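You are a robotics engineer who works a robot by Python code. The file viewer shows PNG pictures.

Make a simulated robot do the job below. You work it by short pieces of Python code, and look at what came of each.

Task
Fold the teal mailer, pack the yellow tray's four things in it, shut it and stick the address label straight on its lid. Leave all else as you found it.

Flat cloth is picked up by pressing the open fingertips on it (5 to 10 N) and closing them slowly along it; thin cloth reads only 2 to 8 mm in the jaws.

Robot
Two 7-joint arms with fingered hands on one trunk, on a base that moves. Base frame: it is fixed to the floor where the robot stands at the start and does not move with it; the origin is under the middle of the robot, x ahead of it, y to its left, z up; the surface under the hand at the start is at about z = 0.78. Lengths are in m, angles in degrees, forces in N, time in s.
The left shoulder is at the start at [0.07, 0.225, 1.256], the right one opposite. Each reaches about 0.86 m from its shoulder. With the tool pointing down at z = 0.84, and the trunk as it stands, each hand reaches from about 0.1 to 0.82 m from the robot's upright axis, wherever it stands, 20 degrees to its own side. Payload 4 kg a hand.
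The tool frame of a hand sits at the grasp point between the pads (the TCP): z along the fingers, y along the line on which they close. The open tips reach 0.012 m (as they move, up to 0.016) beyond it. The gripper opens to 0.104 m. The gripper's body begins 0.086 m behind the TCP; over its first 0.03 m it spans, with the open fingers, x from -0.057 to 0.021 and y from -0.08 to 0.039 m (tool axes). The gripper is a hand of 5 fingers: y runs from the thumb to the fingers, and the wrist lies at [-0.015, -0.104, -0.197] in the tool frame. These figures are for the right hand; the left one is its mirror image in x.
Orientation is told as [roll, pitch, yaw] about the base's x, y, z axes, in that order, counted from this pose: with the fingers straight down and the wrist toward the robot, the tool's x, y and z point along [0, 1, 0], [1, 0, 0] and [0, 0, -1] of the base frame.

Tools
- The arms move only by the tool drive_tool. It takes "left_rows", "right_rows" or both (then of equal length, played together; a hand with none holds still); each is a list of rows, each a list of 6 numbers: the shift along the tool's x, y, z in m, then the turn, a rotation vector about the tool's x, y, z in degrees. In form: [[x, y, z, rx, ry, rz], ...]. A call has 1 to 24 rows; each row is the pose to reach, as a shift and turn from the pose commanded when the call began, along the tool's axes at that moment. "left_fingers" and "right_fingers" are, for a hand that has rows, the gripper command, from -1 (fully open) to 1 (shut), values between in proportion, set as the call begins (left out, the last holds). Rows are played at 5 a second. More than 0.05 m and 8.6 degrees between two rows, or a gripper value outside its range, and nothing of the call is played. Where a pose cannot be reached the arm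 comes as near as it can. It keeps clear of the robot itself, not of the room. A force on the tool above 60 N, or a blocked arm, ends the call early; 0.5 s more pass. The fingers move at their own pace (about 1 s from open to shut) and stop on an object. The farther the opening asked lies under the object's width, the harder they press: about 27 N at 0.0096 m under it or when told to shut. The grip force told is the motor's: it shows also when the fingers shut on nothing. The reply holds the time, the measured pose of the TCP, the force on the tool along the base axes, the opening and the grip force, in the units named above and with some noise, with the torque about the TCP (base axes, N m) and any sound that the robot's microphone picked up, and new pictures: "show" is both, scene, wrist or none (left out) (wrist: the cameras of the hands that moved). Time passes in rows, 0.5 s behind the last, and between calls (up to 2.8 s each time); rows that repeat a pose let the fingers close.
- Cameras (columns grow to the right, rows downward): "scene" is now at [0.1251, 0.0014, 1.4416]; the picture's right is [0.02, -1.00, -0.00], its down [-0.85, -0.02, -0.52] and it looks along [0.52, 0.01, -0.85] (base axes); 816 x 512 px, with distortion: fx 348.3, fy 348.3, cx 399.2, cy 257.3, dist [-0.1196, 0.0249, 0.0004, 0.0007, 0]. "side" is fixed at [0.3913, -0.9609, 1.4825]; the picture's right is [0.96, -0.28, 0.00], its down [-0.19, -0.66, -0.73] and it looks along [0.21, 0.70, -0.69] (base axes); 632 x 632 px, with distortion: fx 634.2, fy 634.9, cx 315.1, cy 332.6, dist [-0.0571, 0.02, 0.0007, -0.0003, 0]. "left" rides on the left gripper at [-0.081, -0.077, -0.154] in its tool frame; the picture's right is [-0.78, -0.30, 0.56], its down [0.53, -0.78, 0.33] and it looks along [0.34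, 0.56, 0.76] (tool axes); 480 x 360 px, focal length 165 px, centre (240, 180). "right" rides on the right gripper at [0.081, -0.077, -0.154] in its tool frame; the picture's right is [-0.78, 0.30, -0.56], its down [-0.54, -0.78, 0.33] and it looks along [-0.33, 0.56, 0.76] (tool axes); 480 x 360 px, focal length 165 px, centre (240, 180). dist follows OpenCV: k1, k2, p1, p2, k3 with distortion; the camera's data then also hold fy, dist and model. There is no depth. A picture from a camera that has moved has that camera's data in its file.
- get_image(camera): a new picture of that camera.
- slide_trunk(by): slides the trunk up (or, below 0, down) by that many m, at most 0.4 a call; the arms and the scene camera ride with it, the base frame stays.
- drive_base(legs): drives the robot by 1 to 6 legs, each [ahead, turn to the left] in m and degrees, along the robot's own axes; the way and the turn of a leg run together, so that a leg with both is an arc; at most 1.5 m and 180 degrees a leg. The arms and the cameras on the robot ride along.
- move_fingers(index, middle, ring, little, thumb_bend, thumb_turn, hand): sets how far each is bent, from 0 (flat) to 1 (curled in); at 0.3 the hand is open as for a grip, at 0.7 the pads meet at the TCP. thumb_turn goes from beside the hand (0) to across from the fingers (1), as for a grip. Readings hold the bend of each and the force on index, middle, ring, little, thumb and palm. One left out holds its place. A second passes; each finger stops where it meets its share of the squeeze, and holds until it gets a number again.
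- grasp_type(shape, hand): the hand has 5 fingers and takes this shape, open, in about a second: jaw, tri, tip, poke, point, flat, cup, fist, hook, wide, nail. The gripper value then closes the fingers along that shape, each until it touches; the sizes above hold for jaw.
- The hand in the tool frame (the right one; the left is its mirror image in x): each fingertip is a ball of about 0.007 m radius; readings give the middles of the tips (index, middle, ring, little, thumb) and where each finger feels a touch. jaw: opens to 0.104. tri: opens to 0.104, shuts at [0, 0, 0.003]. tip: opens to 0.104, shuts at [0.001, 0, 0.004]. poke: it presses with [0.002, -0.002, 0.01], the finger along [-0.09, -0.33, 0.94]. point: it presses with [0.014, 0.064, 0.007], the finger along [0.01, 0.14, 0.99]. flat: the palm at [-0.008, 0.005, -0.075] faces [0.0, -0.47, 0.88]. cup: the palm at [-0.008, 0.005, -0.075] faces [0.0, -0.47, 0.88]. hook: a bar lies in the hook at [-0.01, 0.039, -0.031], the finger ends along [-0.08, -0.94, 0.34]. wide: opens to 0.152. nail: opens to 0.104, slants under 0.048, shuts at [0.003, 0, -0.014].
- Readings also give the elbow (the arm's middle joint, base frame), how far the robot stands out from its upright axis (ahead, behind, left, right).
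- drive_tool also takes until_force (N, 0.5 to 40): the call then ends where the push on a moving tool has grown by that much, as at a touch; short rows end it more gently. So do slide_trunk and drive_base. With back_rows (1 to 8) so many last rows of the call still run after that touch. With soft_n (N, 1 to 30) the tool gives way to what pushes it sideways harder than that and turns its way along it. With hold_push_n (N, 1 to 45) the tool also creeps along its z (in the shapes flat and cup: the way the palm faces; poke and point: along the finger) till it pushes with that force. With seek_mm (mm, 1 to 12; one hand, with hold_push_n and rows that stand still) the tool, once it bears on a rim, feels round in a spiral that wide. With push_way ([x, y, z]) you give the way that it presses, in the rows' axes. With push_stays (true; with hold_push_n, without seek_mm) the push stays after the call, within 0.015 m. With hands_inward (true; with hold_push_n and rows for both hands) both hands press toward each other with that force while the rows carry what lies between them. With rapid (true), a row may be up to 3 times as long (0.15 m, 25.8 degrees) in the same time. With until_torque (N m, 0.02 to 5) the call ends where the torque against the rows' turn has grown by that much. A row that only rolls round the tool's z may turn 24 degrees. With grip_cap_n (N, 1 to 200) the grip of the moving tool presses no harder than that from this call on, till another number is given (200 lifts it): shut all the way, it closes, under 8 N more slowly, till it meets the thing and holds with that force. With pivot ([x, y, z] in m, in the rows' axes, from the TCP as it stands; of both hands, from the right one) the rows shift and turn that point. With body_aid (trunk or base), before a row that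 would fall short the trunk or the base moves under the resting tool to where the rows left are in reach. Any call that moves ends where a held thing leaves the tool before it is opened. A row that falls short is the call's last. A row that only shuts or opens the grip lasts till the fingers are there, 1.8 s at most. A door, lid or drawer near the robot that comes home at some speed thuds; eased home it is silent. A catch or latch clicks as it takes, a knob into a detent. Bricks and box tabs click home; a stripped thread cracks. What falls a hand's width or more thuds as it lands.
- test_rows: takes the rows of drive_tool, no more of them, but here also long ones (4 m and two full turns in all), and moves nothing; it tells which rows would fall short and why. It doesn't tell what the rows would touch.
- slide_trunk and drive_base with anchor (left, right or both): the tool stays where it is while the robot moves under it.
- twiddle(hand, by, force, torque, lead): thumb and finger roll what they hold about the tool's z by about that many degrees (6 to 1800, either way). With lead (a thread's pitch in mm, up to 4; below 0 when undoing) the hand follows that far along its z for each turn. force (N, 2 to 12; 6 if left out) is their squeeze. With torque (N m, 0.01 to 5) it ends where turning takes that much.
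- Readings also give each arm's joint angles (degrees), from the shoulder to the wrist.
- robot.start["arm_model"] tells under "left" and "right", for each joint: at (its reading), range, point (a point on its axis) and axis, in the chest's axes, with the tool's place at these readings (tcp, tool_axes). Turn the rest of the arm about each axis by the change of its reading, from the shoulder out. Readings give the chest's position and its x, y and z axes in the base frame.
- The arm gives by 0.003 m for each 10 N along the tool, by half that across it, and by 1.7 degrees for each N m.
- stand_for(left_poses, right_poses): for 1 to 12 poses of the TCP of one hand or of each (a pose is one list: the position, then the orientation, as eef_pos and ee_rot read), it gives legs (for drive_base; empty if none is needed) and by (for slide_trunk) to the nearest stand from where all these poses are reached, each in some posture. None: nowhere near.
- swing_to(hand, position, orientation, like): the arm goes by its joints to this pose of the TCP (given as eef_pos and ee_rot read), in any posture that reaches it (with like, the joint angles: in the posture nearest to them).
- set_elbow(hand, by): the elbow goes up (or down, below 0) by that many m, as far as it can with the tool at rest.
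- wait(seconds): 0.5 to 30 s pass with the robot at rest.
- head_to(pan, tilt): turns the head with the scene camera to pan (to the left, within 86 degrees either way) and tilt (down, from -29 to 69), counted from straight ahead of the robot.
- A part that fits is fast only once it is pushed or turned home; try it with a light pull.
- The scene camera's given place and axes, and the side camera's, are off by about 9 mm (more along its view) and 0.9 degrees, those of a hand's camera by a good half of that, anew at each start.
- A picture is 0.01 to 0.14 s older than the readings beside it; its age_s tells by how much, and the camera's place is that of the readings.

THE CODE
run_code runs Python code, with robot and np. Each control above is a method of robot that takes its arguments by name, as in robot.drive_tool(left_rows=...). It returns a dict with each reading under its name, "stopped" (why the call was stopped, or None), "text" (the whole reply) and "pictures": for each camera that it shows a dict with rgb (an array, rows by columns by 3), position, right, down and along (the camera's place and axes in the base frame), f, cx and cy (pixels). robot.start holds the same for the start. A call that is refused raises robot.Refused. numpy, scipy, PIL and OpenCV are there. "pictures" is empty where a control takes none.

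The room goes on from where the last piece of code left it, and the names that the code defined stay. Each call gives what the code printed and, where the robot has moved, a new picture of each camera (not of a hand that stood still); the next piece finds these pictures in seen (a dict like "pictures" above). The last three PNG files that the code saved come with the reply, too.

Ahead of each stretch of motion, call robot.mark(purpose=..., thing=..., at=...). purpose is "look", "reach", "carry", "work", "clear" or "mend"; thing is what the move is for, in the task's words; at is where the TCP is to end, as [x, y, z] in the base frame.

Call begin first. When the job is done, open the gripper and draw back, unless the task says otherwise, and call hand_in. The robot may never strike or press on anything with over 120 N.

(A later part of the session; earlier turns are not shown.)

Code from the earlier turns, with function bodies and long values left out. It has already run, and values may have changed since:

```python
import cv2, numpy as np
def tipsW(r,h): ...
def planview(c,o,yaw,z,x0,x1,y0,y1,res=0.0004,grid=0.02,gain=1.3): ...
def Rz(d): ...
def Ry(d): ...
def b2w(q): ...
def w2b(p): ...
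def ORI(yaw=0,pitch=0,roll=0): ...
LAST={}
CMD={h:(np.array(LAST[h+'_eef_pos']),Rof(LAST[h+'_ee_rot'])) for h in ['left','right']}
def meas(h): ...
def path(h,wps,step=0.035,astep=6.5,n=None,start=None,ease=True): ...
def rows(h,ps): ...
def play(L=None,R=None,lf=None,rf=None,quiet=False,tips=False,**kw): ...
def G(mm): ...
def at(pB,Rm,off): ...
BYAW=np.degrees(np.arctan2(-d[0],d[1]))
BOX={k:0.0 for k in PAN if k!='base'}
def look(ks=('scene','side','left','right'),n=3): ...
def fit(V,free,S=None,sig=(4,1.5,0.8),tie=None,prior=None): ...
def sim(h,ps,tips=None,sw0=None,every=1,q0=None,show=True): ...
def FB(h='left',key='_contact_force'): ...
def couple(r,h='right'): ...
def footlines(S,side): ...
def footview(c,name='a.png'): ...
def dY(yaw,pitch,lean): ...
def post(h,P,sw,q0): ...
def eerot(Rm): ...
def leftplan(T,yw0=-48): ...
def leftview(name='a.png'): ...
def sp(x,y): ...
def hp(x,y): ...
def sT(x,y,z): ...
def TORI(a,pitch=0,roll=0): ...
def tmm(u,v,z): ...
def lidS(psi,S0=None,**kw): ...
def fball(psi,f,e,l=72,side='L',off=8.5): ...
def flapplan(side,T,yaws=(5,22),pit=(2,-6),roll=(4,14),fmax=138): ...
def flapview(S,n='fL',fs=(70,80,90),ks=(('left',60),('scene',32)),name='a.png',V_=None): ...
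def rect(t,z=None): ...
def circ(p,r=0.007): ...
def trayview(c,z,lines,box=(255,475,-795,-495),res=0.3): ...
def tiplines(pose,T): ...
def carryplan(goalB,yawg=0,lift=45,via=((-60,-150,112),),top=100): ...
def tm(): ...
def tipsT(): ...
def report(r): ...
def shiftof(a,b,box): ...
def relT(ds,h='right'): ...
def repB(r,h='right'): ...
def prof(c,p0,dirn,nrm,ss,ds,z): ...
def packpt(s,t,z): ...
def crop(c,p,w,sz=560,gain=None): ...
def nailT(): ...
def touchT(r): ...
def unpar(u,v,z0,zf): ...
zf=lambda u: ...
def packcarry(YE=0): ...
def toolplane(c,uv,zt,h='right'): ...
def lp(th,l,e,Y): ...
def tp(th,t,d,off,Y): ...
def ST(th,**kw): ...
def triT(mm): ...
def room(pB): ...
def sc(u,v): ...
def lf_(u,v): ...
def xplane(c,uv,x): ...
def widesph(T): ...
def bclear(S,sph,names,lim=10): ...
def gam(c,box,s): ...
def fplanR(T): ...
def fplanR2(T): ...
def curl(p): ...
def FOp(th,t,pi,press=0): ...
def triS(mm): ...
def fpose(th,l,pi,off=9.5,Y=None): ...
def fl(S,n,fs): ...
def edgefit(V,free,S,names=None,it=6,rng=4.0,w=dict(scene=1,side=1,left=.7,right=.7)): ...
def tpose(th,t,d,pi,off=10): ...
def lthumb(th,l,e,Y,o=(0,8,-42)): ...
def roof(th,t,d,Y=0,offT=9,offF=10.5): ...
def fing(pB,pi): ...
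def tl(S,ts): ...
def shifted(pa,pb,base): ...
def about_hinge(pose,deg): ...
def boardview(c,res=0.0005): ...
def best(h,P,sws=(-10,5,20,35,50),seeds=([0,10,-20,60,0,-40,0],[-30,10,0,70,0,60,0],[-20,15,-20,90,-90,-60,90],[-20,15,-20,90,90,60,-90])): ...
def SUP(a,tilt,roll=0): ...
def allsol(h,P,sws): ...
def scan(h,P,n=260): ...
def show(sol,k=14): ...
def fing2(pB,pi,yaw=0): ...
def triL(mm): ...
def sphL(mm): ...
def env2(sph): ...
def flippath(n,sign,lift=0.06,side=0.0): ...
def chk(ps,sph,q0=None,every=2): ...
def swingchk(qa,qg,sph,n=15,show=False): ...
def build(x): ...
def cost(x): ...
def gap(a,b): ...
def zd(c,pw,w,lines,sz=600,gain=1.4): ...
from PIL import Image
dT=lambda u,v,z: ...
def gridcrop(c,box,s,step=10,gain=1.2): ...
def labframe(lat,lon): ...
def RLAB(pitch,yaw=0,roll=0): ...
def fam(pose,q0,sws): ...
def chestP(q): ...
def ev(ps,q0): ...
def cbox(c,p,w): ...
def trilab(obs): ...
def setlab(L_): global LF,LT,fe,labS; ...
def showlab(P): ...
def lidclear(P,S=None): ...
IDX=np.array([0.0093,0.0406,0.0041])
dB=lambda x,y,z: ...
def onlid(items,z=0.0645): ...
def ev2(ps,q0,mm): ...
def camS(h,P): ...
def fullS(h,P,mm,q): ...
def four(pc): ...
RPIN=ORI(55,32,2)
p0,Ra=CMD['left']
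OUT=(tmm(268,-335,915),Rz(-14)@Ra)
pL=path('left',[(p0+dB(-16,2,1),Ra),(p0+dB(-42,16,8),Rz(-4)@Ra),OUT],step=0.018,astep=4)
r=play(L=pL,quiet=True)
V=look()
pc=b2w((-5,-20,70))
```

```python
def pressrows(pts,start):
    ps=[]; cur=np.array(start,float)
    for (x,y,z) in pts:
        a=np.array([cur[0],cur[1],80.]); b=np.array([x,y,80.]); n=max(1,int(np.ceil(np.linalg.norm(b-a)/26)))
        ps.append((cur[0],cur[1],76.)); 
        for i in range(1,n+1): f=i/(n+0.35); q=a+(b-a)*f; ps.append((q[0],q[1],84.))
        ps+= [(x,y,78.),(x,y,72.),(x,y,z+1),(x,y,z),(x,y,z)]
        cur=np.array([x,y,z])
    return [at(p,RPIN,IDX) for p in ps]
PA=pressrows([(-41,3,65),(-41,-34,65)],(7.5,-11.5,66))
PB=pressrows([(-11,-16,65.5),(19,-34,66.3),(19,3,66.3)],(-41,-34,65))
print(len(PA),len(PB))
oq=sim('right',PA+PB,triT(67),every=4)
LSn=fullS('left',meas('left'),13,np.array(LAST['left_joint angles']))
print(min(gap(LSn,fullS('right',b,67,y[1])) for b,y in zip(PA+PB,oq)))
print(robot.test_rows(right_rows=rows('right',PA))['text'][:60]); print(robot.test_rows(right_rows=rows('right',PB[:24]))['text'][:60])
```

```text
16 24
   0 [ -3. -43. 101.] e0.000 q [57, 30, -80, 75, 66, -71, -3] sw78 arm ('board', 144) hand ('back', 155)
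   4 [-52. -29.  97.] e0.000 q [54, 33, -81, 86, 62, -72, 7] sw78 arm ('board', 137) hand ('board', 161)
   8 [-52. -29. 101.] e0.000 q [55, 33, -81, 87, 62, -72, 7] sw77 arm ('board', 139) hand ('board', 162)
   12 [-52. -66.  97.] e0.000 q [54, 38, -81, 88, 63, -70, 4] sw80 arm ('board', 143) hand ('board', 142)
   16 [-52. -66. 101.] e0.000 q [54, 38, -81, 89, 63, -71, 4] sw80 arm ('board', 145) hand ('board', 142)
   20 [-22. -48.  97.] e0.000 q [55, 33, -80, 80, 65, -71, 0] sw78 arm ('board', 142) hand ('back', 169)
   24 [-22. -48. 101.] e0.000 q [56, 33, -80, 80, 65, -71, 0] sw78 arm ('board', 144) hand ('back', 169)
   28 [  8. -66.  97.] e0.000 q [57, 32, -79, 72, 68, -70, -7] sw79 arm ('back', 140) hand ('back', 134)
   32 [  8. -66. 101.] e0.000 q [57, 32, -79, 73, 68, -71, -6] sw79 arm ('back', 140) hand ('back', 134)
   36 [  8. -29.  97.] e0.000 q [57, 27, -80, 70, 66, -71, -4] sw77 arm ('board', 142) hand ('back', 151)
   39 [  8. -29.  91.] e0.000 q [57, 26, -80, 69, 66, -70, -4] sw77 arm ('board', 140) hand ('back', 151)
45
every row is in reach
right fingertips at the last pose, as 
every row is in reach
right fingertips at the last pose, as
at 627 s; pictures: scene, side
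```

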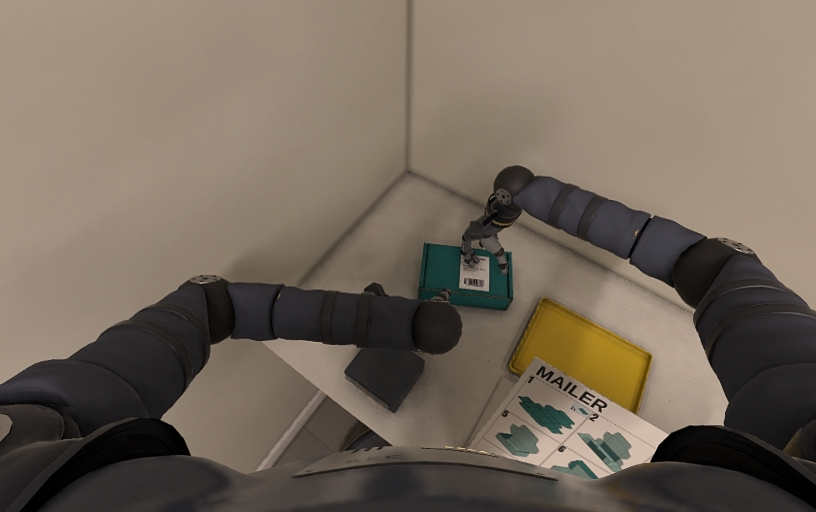

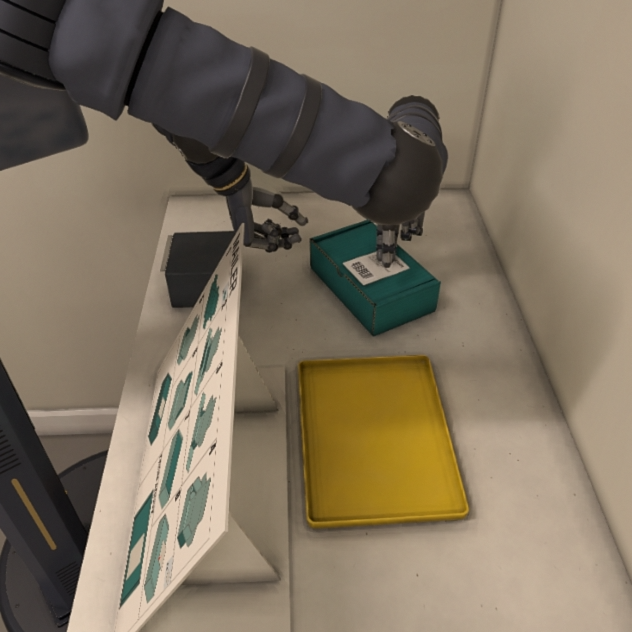

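```python
curP=(7.5,-11.5,66)
def press(pt):
    global curP
    ps=pressrows([pt],curP)[:-1]
    robot.mark(purpose='work',thing='address label',at=ps[-1][0].tolist())
    r=play(R=ps,quiet=True); curP=pt
    print(r['stopped'],r.get('heard',''),'F',FB('right'),'ff',LAST['right_finger forces'],'tips',np.round(w2b(tipsW(LAST,'right')),1)[:2].tolist()); return r
r=press((-41,3,65))
if not r['stopped'] and 5<LAST['right_contact_force'][2]<25: r=press((-41,-34,65))
V=look(); four(b2w((-5,-20,70)))
```

```text
None  F [ 1.26 -0.8   8.3 ] ff [4.1, 4.2, 0.0, 0.0, 0.1, 0.0] tips [[-40.5, -0.8, 69.0], [-25.6, -9.6, 69.8]]
None  F [1.33 0.01 8.1 ] ff [3.1, 4.3, 0.0, 0.0, 0.1, 0.0] tips [[-40.5, -36.1, 70.6], [-27.0, -45.9, 69.6]]
at 631 s; pictures: scene, right, side, a.png, b.png
```

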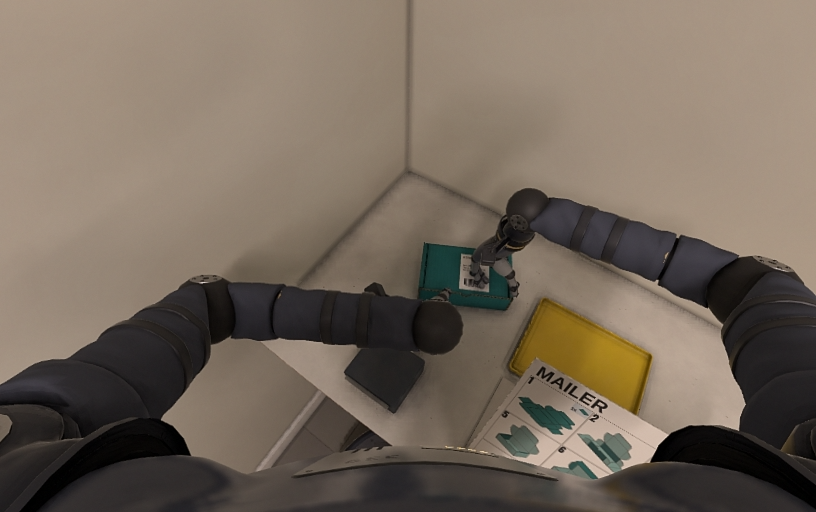

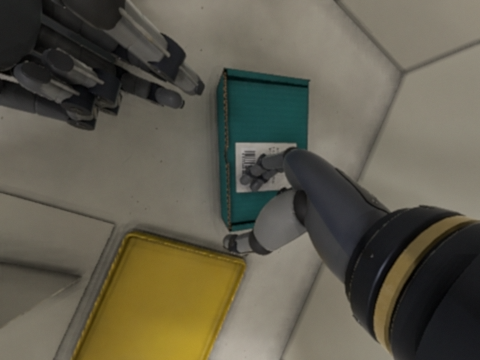

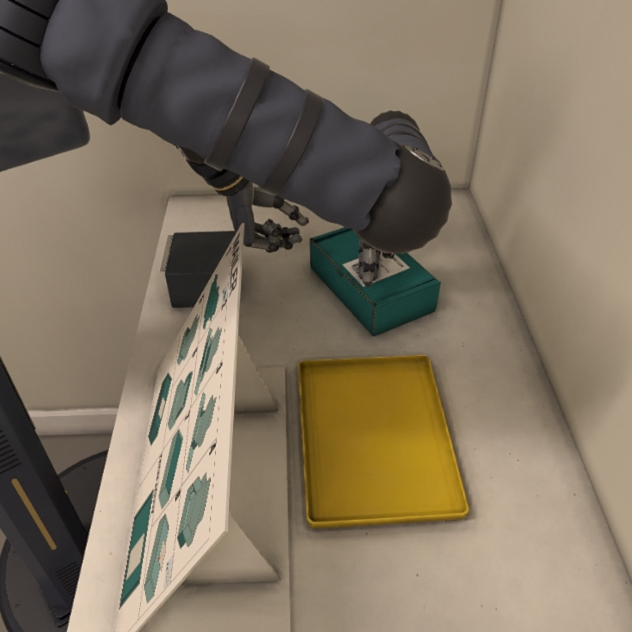

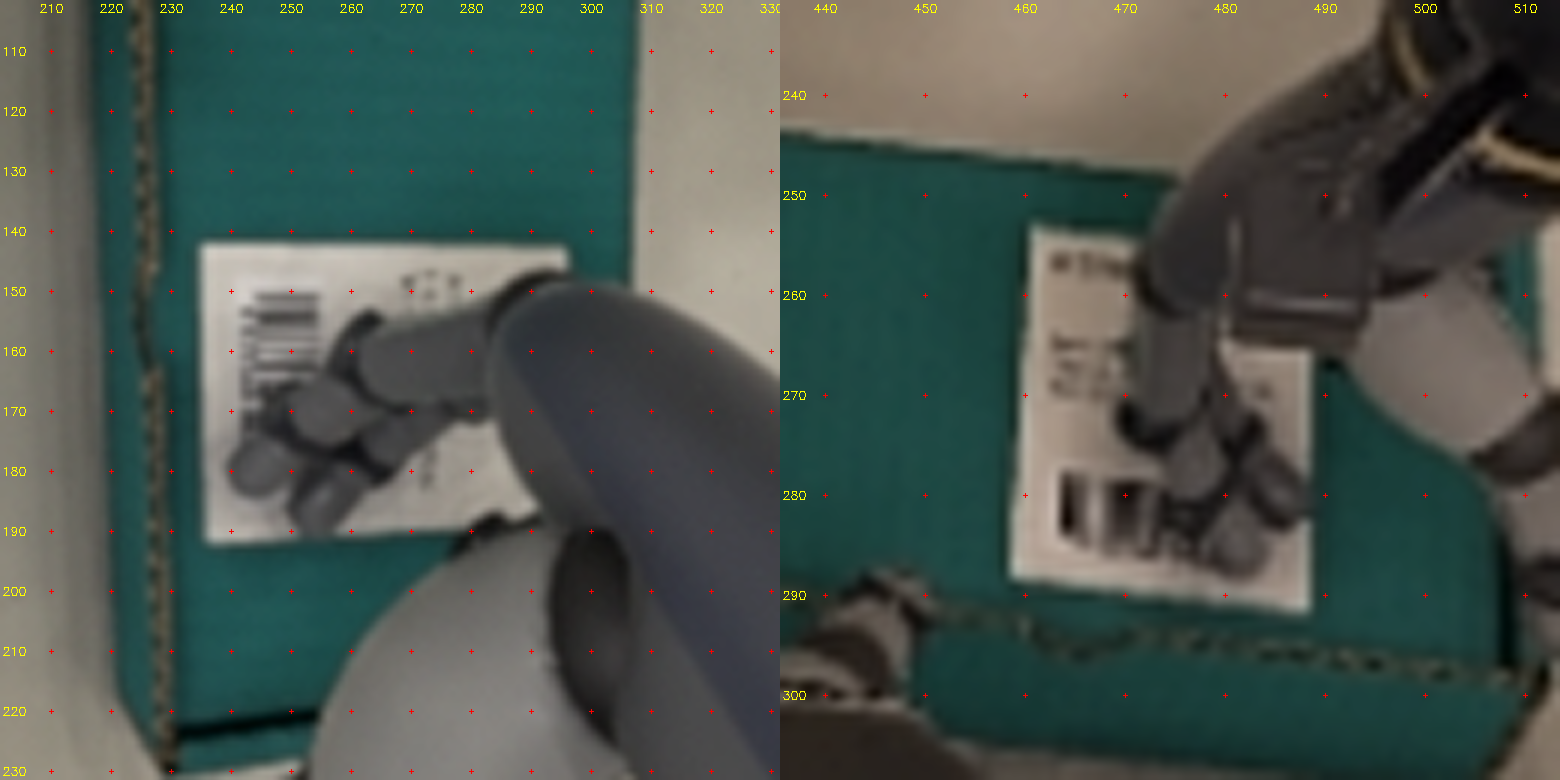

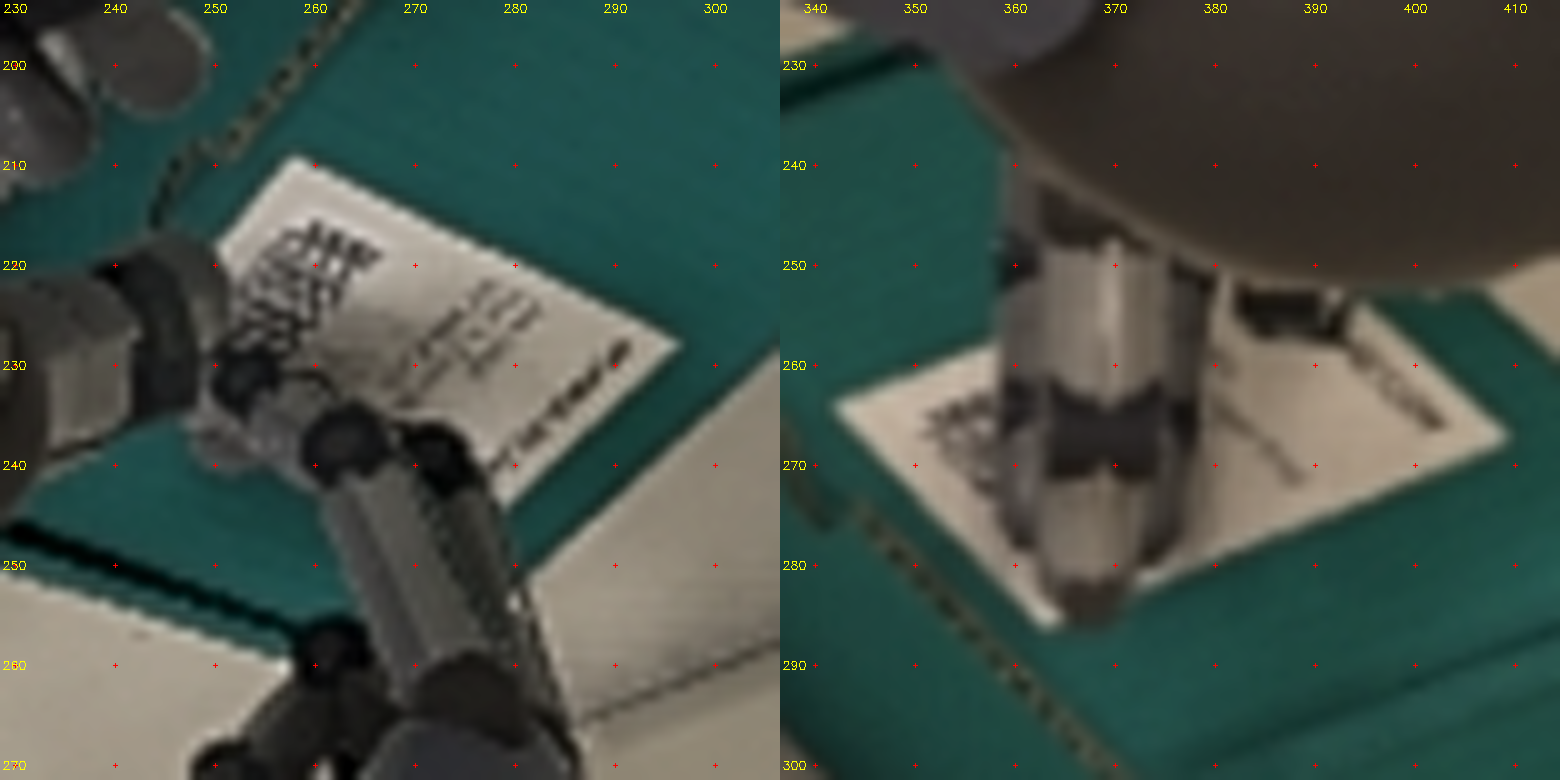

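```python
ps=[at((-41,-34,z),RPIN,IDX) for z in (62.5,60.5)]
robot.mark(purpose='work',thing='address label',at=ps[-1][0].tolist())
r=play(R=ps,quiet=True); curP=(-41,-34,60.5)
print(r['stopped'],r.get('heard',''),'F',FB('right'),'ff',LAST['right_finger forces'],'tips',np.round(w2b(tipsW(LAST,'right')),1)[:2].tolist())
for pt in ((-11,-14,62),(19,-33,63.8),(19,4,63.8)):
    if r['stopped'] or not 5<LAST['right_contact_force'][2]<25: break
    r=press(pt)
V=look(); four(b2w((-5,-20,70)))
```

```text
None  F [-0.98  0.63 15.1 ] ff [9.6, 6.1, 0.1, 0.0, 0.0, 0.1] tips [[-42.2, -35.4, 69.9], [-26.5, -45.6, 69.3]]
None  F [ 0.08  0.8  11.6 ] ff [8.6, 2.6, 0.0, 0.1, 0.0, 0.0] tips [[-10.7, -18.4, 71.4], [3.5, -27.2, 71.3]]
None  F [-1.12  1.38 11.6 ] ff [8.7, 3.8, 0.0, 0.0, 0.0, 0.1] tips [[17.4, -36.0, 72.9], [32.6, -45.4, 72.1]]
None  F [ 0.68 -0.15 13.3 ] ff [9.9, 2.5, 0.0, 0.0, 0.1, 0.0] tips [[18.1, 0.3, 72.5], [33.1, -8.1, 72.3]]
at 638 s; pictures: scene, right, side, a.png, b.png
```

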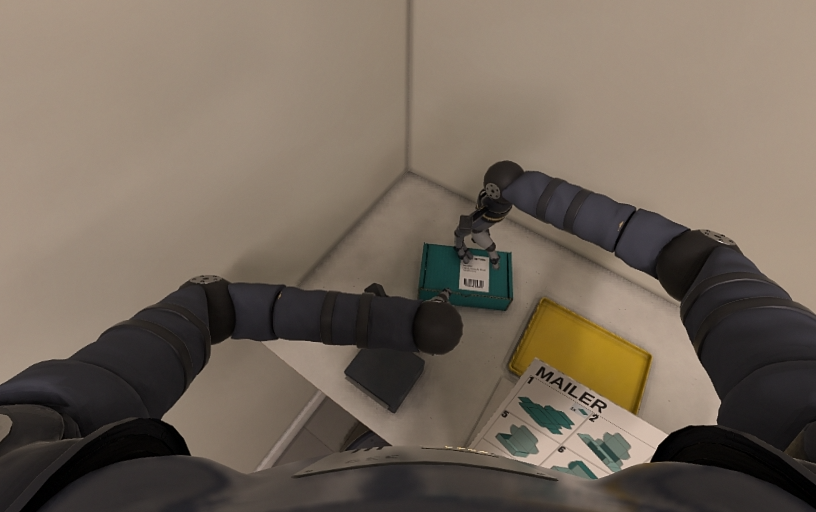

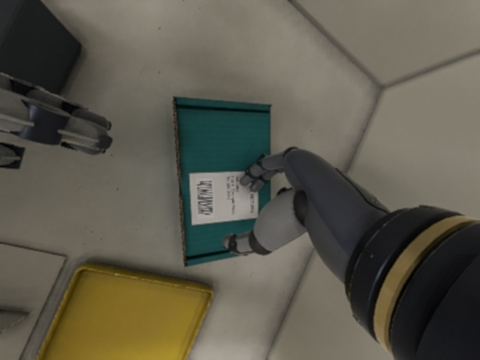

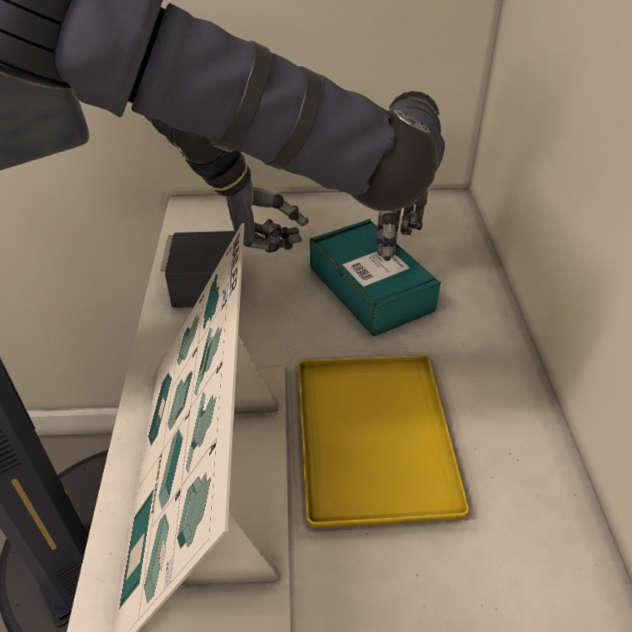

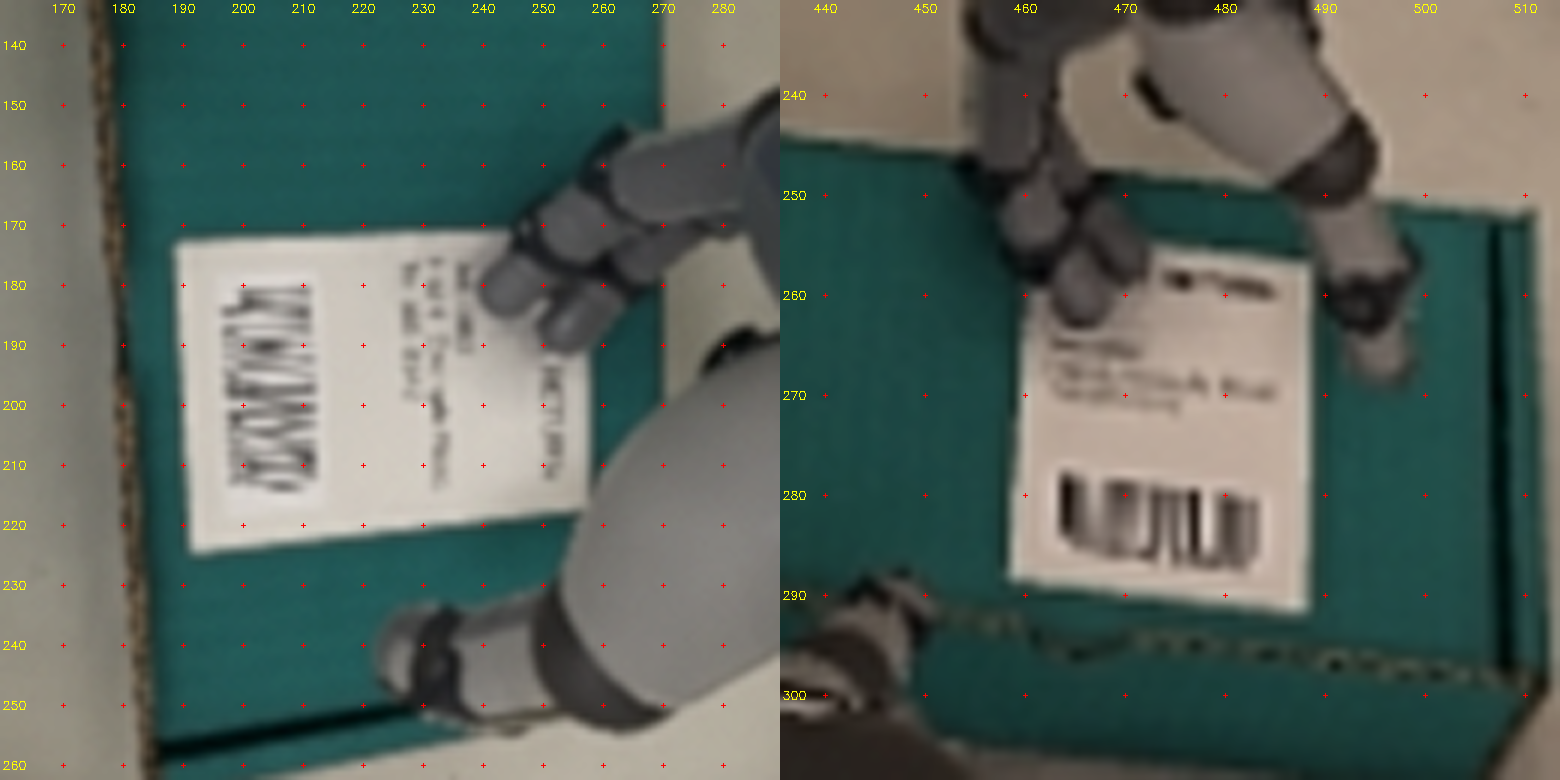

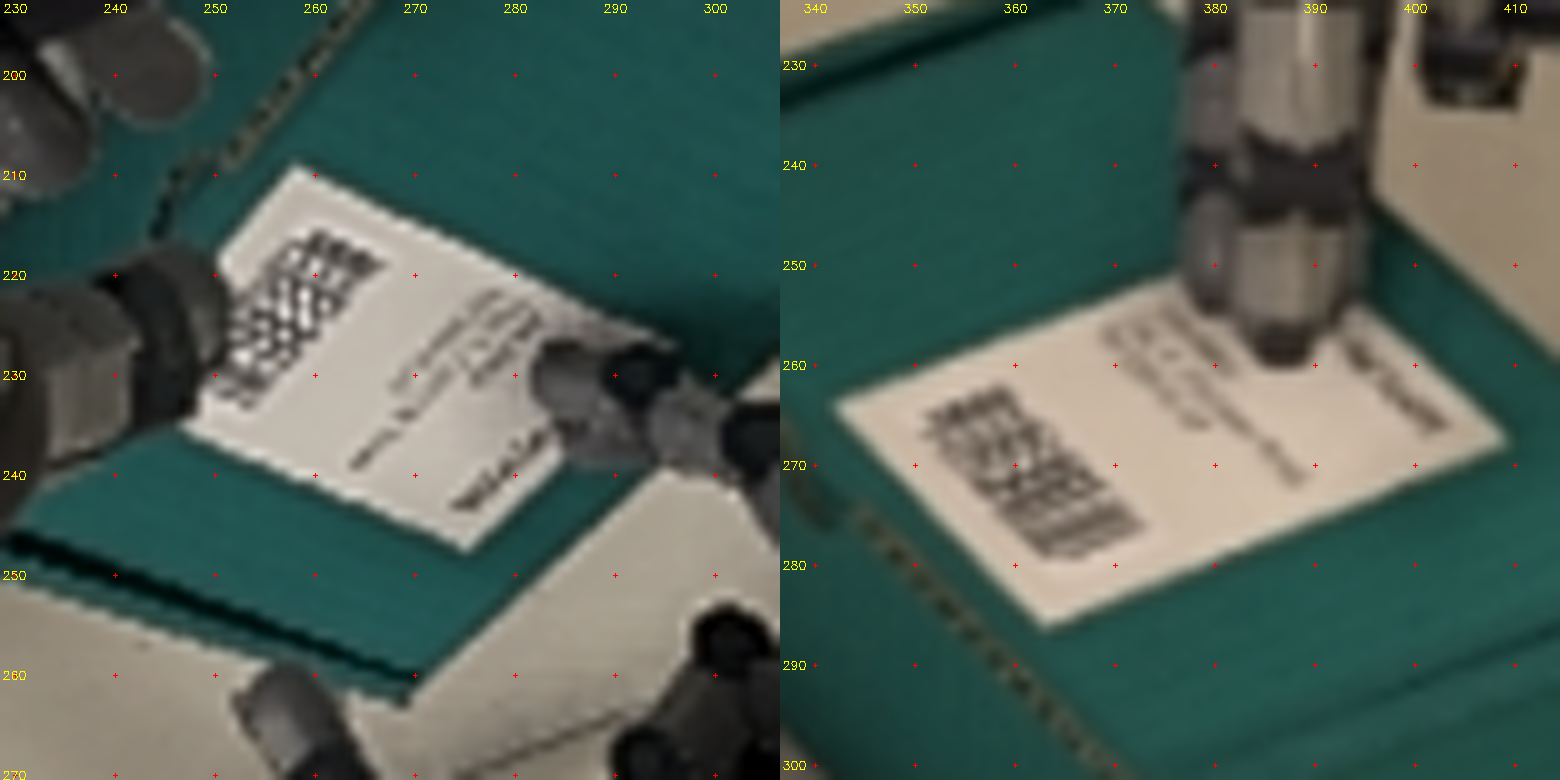

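```python
pr0=CMD['right']; ENDR=(pr0[0]+dB(-8,-35,115),ORI(45,20,0))
pR=path('right',[(pr0[0]+dB(0,0,22),pr0[1]),ENDR],step=0.025)
p0,Ra=CMD['left']; ENDL=(p0+dT(-5,-8,30),Ra); pL=path('left',[ENDL],n=len(pR))
oq=sim('right',pR,triT(67),every=2); o=ev2(pL,LAST['left_joint angles'],67)
print([gap(fullS('left',a,67,x[1]),fullS('right',b,67,y[1])) for a,b,x,y in zip(pL,pR,o,oq)])
print(robot.test_rows(left_rows=rows('left',pL),right_rows=rows('right',pR))['text'][:50])
```

```text
0 [  8. -28. 106.] e0.000 q [59, 27, -81, 72, 67, -71, -3] sw78 arm ('board', 147) hand ('back', 151)
   2 [  7. -34. 148.] e0.000 q [60, 34, -78, 83, 66, -72, 4] sw78 arm ('board', 159) hand ('back', 149)
   4 [  2. -53. 188.] e0.000 q [61, 42, -75, 94, 66, -71, 10] sw78 arm ('back', 166) hand ('back', 143)
   5 [  0. -63. 204.] e0.000 q [61, 45, -74, 97, 66, -70, 12] sw78 arm ('back', 167) hand ('back', 141)
0 [-115   47  139] e0.000 [45, 13, -93, 107, 18, -84, -112] sw 59 wall 60 board 116 torso 69 hand ('disp', 55) lid (np.float64(65.7), [-125.0, 63.0, 101.0])
1 [-117   46  144] e0.000 [45, 13, -93, 107, 18, -84, -111] sw 59 wall 60 board 116 torso 69 hand ('disp', 58) lid (np.float64(69.5), [-127.0, 62.0, 106.0])
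2 [-118   45  150] e0.000 [45, 13, -93, 108, 19, -85, -111] sw 59 wall 60 board 118 torso 69 hand ('disp', 61) lid (np.float64(74.1), [-128.0, 61.0, 112.0])
3 [-120   44  156] e0.000 [45, 12, -93, 109, 19, -86, -111] sw 59 wall 60 board 119 torso 69 hand ('disp', 64) lid (np.float64(78.9), [-130.0, 60.0, 118.0])
4 [-121   44  161] e0.000 [46, 12, -92, 110, 19, -87, -111] sw 59 wall 60 board 121 torso 68 hand ('disp', 67) lid (np.float64(83.2), [-131.0, 59.0, 123.0])
5 [-122   43  165] e0.000 [46, 12, -92, 111, 20, -88, -111] sw 58 wall 60 board 122 torso 68 hand ('disp', 70) lid (np.float64(86.8), [-132.0, 59.0, 127.0])
[79, 92, 106, 115, 122, 124]
every row is in reach
left fingertips at the last
at 638 s; pictures: scene, side
```

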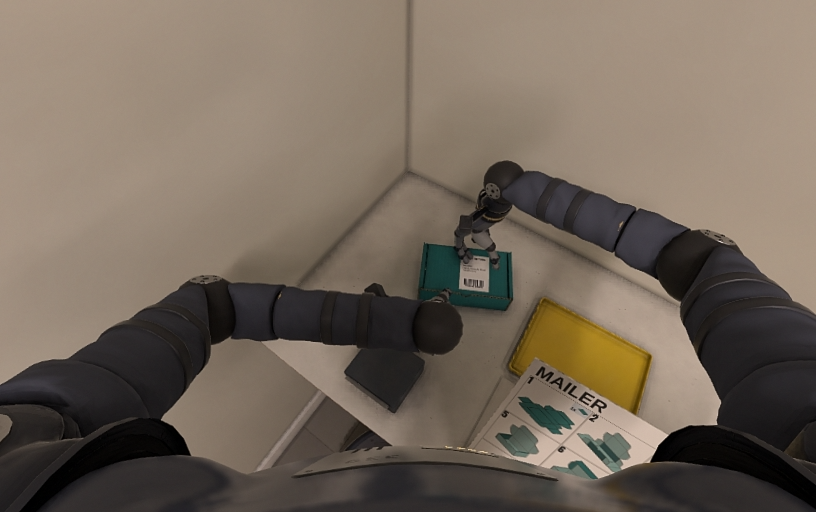

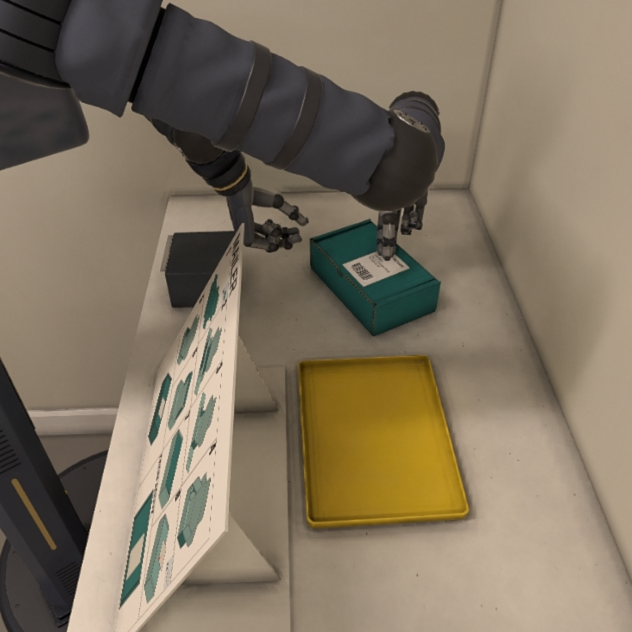

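```python
robot.mark(purpose='clear',thing='teal mailer',at=ENDR[0].tolist())
r=play(L=pL,R=pR,lf=G(70),quiet=True); print(r['stopped']); repB(r,'left'); repB(r,'right')
V=look(n=5)
pc=b2w((0,0,62))
Image.fromarray(np.hstack([gridcrop(V['right'],cbox(V['right'],pc,65),6,gain=1.3),gridcrop(V['scene'],cbox(V['scene'],pc,56),7,gain=1.2)[:780]])).save('a.png')
Image.fromarray(np.hstack([gridcrop(V['left'],cbox(V['left'],pc,65),6,gain=1.3),gridcrop(V['side'],cbox(V['side'],pc,78),5,gain=1.3)])).save('b.png')
```

```text
None
t 640.1 stop None  [] 
  TCP B [-122.5   43.2  165.8] ypr [153.8  63.7  -6.8] F [-0.34 -0.13 -0.5 ] w 0.0687 grip 0.1 ff [0.1, 0.1, 0.0, 0.1, 0.0, 0.0] sw 58 ('wall', 60) 
  tips B [[-132.7, 59.4, 127.3], [-139.2, 41.5, 125.0], [-102.7, 34.1, 203.4]] 
  touch []
t 640.1 stop None  [] 
  TCP B [ -0.3 -63.8 205.2] ypr [44.5 20.1 -0.4] F [-0.31 -0.03  0.4 ] w 0.0673 grip 0.0 ff [0.0, 0.0, 0.0, 0.1, 0.0, 0.0] sw 79 ('back', 170) 
  tips B [[18.2, -32.1, 187.1], [32.1, -45.0, 187.6], [-28.7, -91.8, 216.8]] 
  touch []
at 640 s; pictures: scene, right, left, side, a.png, b.png
```

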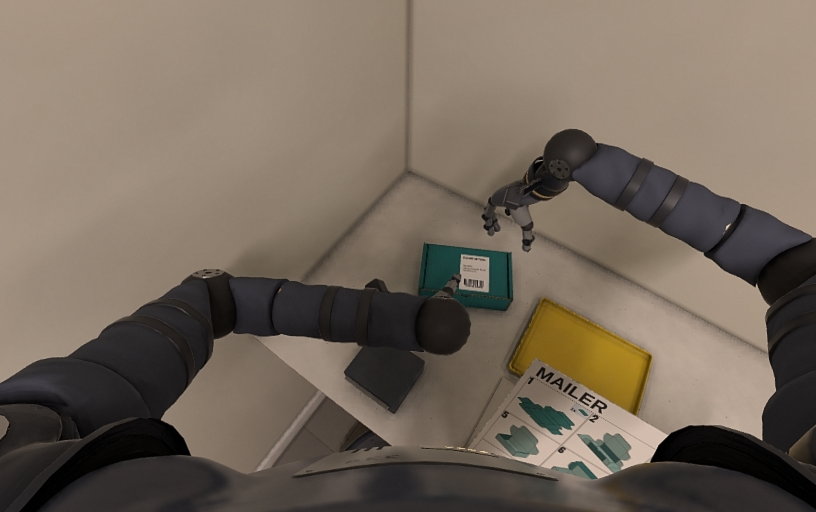

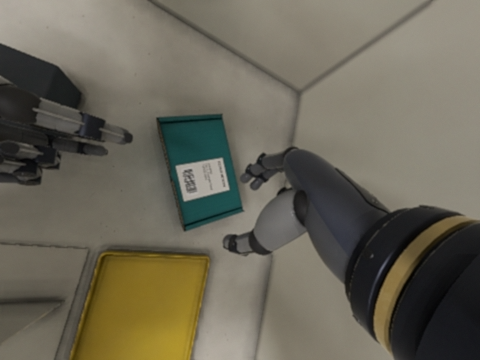

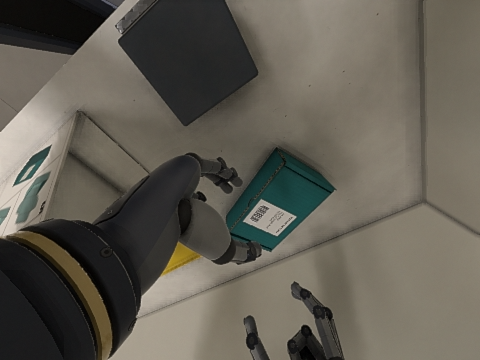

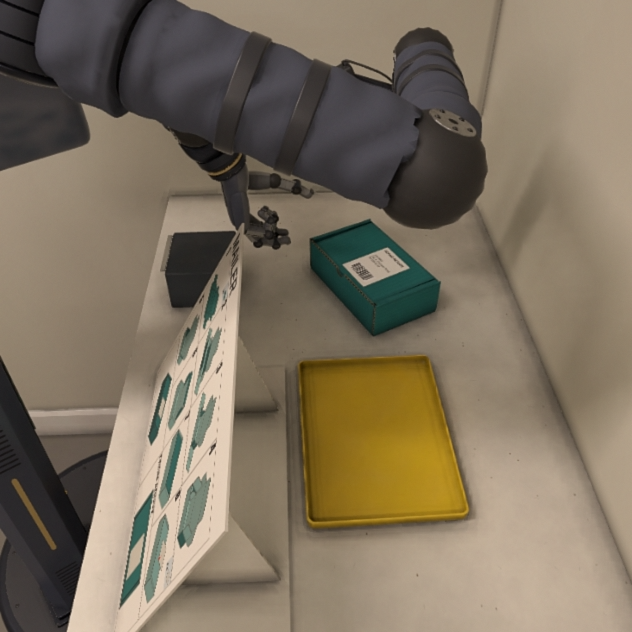

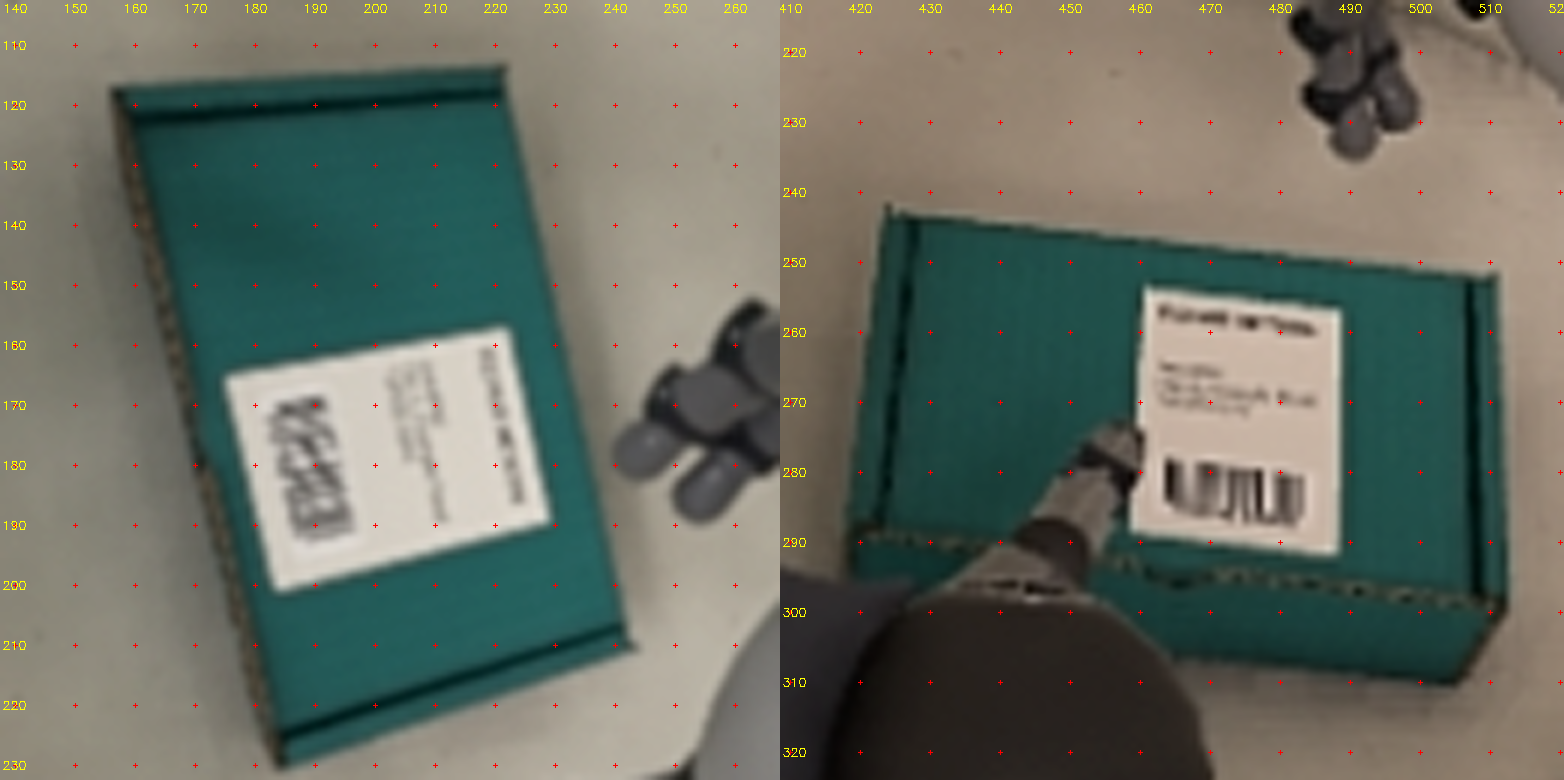

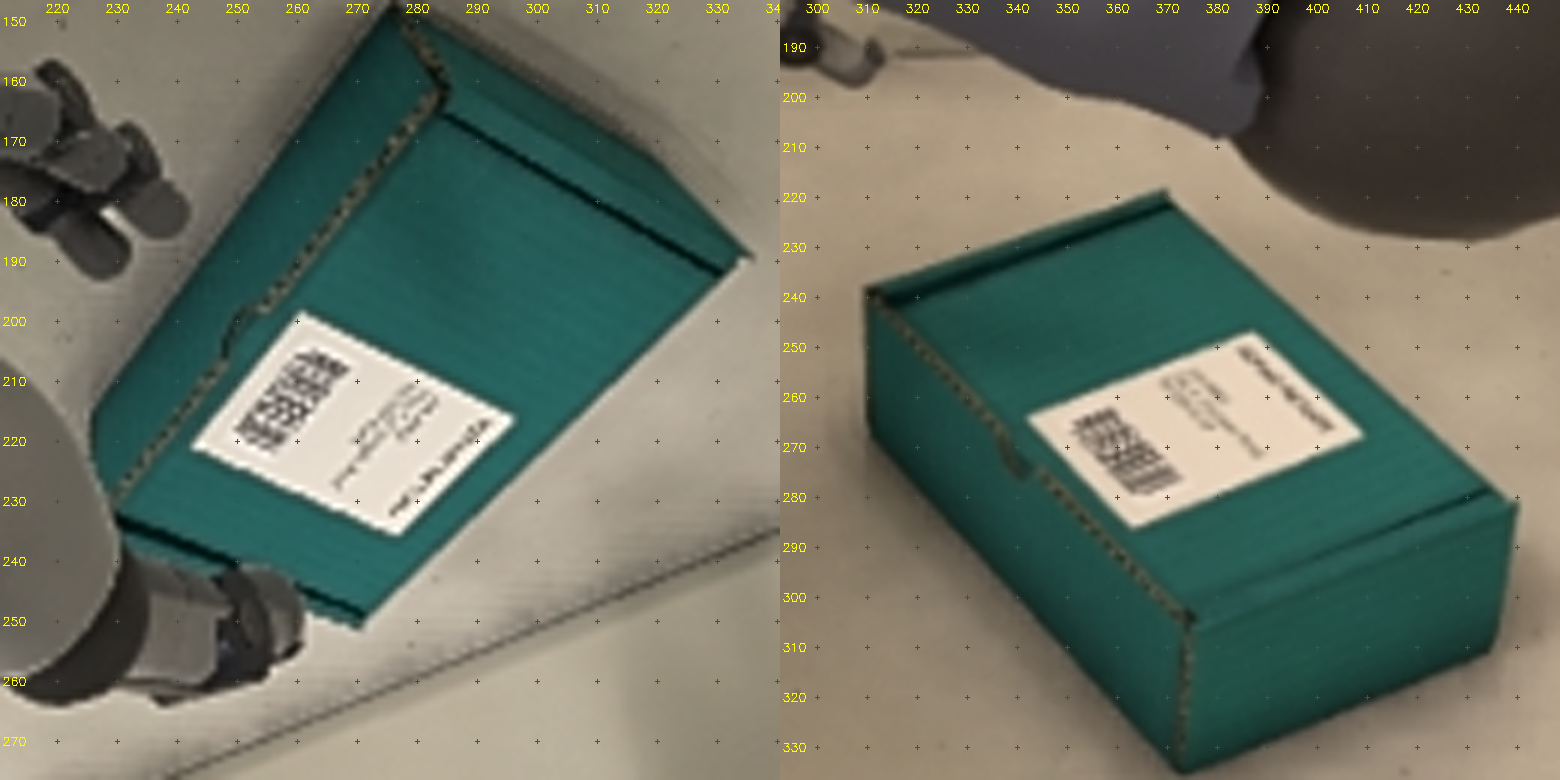

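```python
obs={'BL':[('right',(222.3,156.7)),('scene',(460.6,253.2)),('left',(296.7,216.4)),('side',(387.2,246.5))],
'BR':[('right',(229.3,189.2)),('scene',(488.7,256.6)),('left',(276.7,235.9)),('side',(409.7,267.6))],
'FR':[('right',(183.2,201.3)),('scene',(488.4,291.9)),('left',(242.0,220.9)),('side',(363.0,286.7))],
'FL':[('right',(174.7,165.0)),('scene',(458.3,288.3)),('left',(260.8,198.0)),('side',(341.7,263.9))]}
LP,_=trilab(obs); Q={k:w2b(p) for k,p in LP.items()}
S2=fit(V,['x','y','yaw'],dict(BOX),sig=(3,1.5,0.8))
lo=Q['BL']+Q['BR']-Q['FL']-Q['FR']; la=Q['BL']+Q['FL']-Q['BR']-Q['FR']
print('label angle to box: long %.1f short %.1f'%(np.degrees(np.arctan2(lo[1],lo[0]))+BYAW-S2['yaw'],np.degrees(np.arctan2(-la[0],la[1]))+BYAW-S2['yaw']))
s0=robot.start['pictures']; print(list(s0.keys()))
Image.fromarray(np.hstack([np.clip(s0['side']['rgb']*1.15,0,255).astype(np.uint8),np.clip(V['side']['rgb']*1.15,0,255).astype(np.uint8)])).resize((1770,885),Image.LANCZOS).save('a.png')
Image.fromarray(np.hstack([planview(V['right'],b2w((0,0,0)),BYAW,0.844,-0.08,0.08,-0.12,0.12,res=0.0003),planview(V['side'],b2w((0,0,0)),BYAW,0.844,-0.08,0.08,-0.12,0.12,res=0.0003)])).save('b.png')
```

```text
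BL B [41.6 14.4 65.4] [[-0.5, 0.3], [-0.2, 0.0], [0.3, 0.1], [0.4, -0.1]] tool [-24.2  19.2 192. ]
BR B [ 40.7 -52.4  65.2] [[-0.6, -0.1], [0.2, -0.0], [0.3, -0.0], [0.5, -0.2]] tool [ 38.7   6.6 210.6]
FR B [-50.2 -52.2  61.3] [[-0.3, -0.2], [0.2, 0.2], [0.2, 0.0], [0.3, -0.1]] tool [ 70.1  46.3 134.9]
FL B [-49.4  15.4  61.3] [[-0.2, 0.0], [-0.2, 0.1], [0.2, 0.3], [0.1, 0.2]] tool [  6.4  59.2 116.2]
fit {'x': 722.7, 'y': -161.5, 'yaw': 13.0} sd [0.2 0.2 0.2] rms 0.055
label angle to box: long -0.5 short -0.9
['scene', 'right', 'left', 'side']
at 640 s; pictures: a.png, b.png
```

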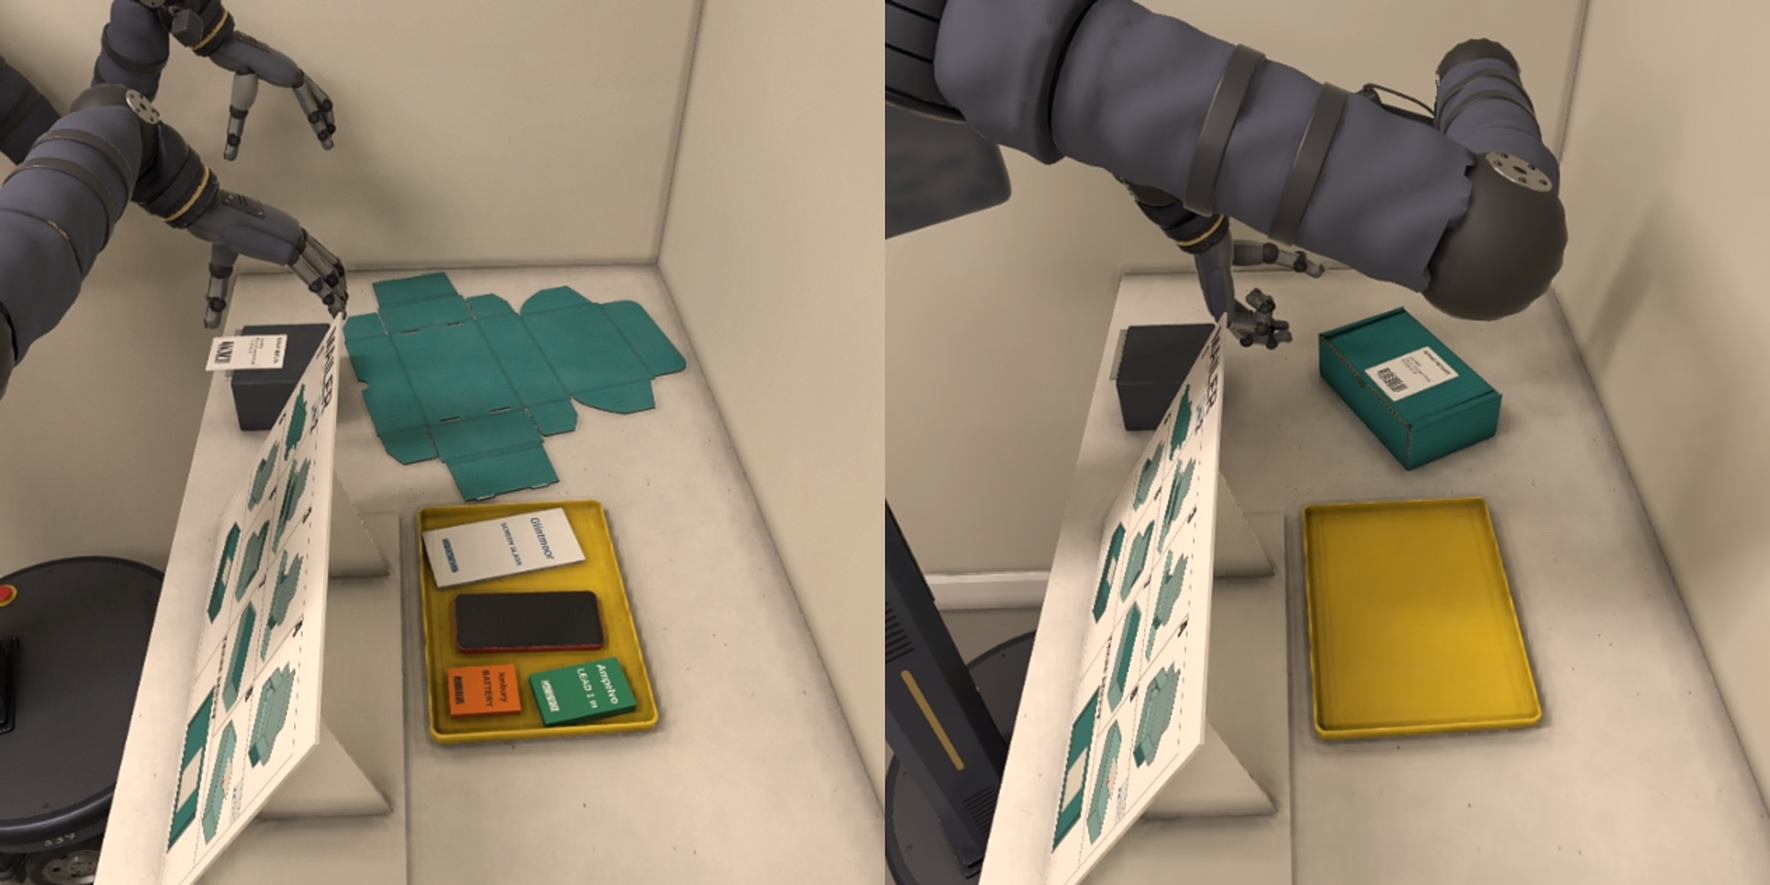

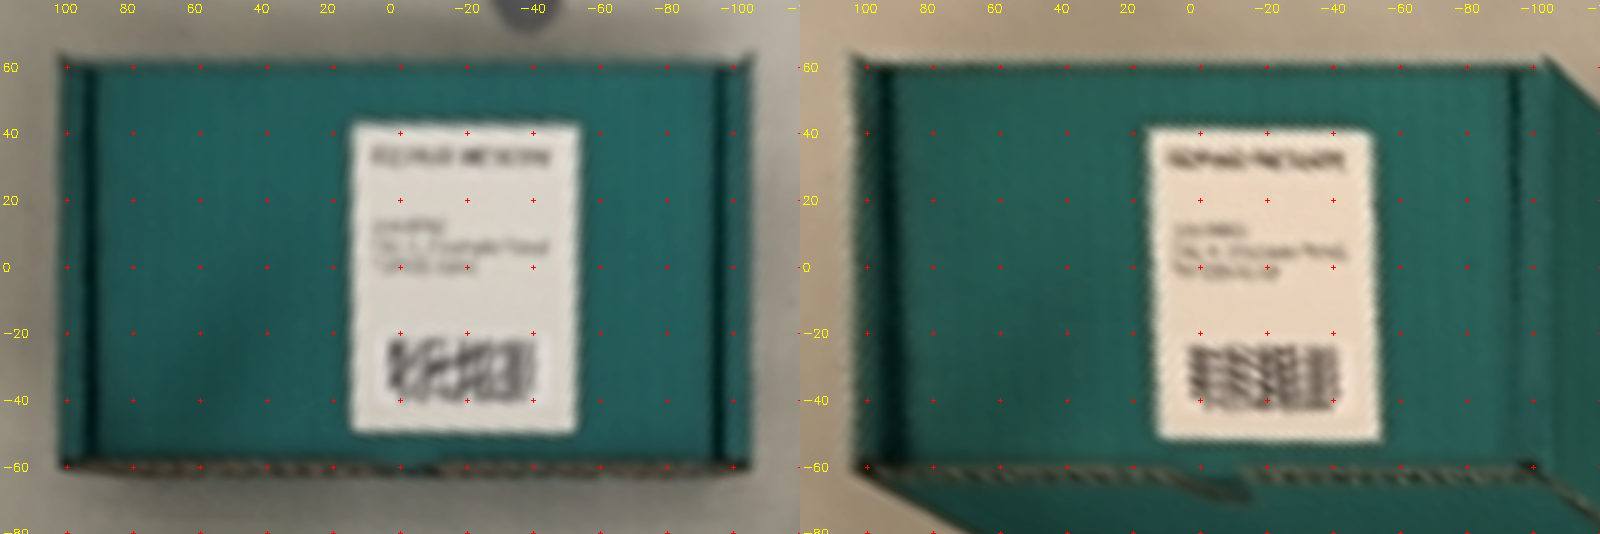

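Request:
hand_in()

```text
Handed in.
```

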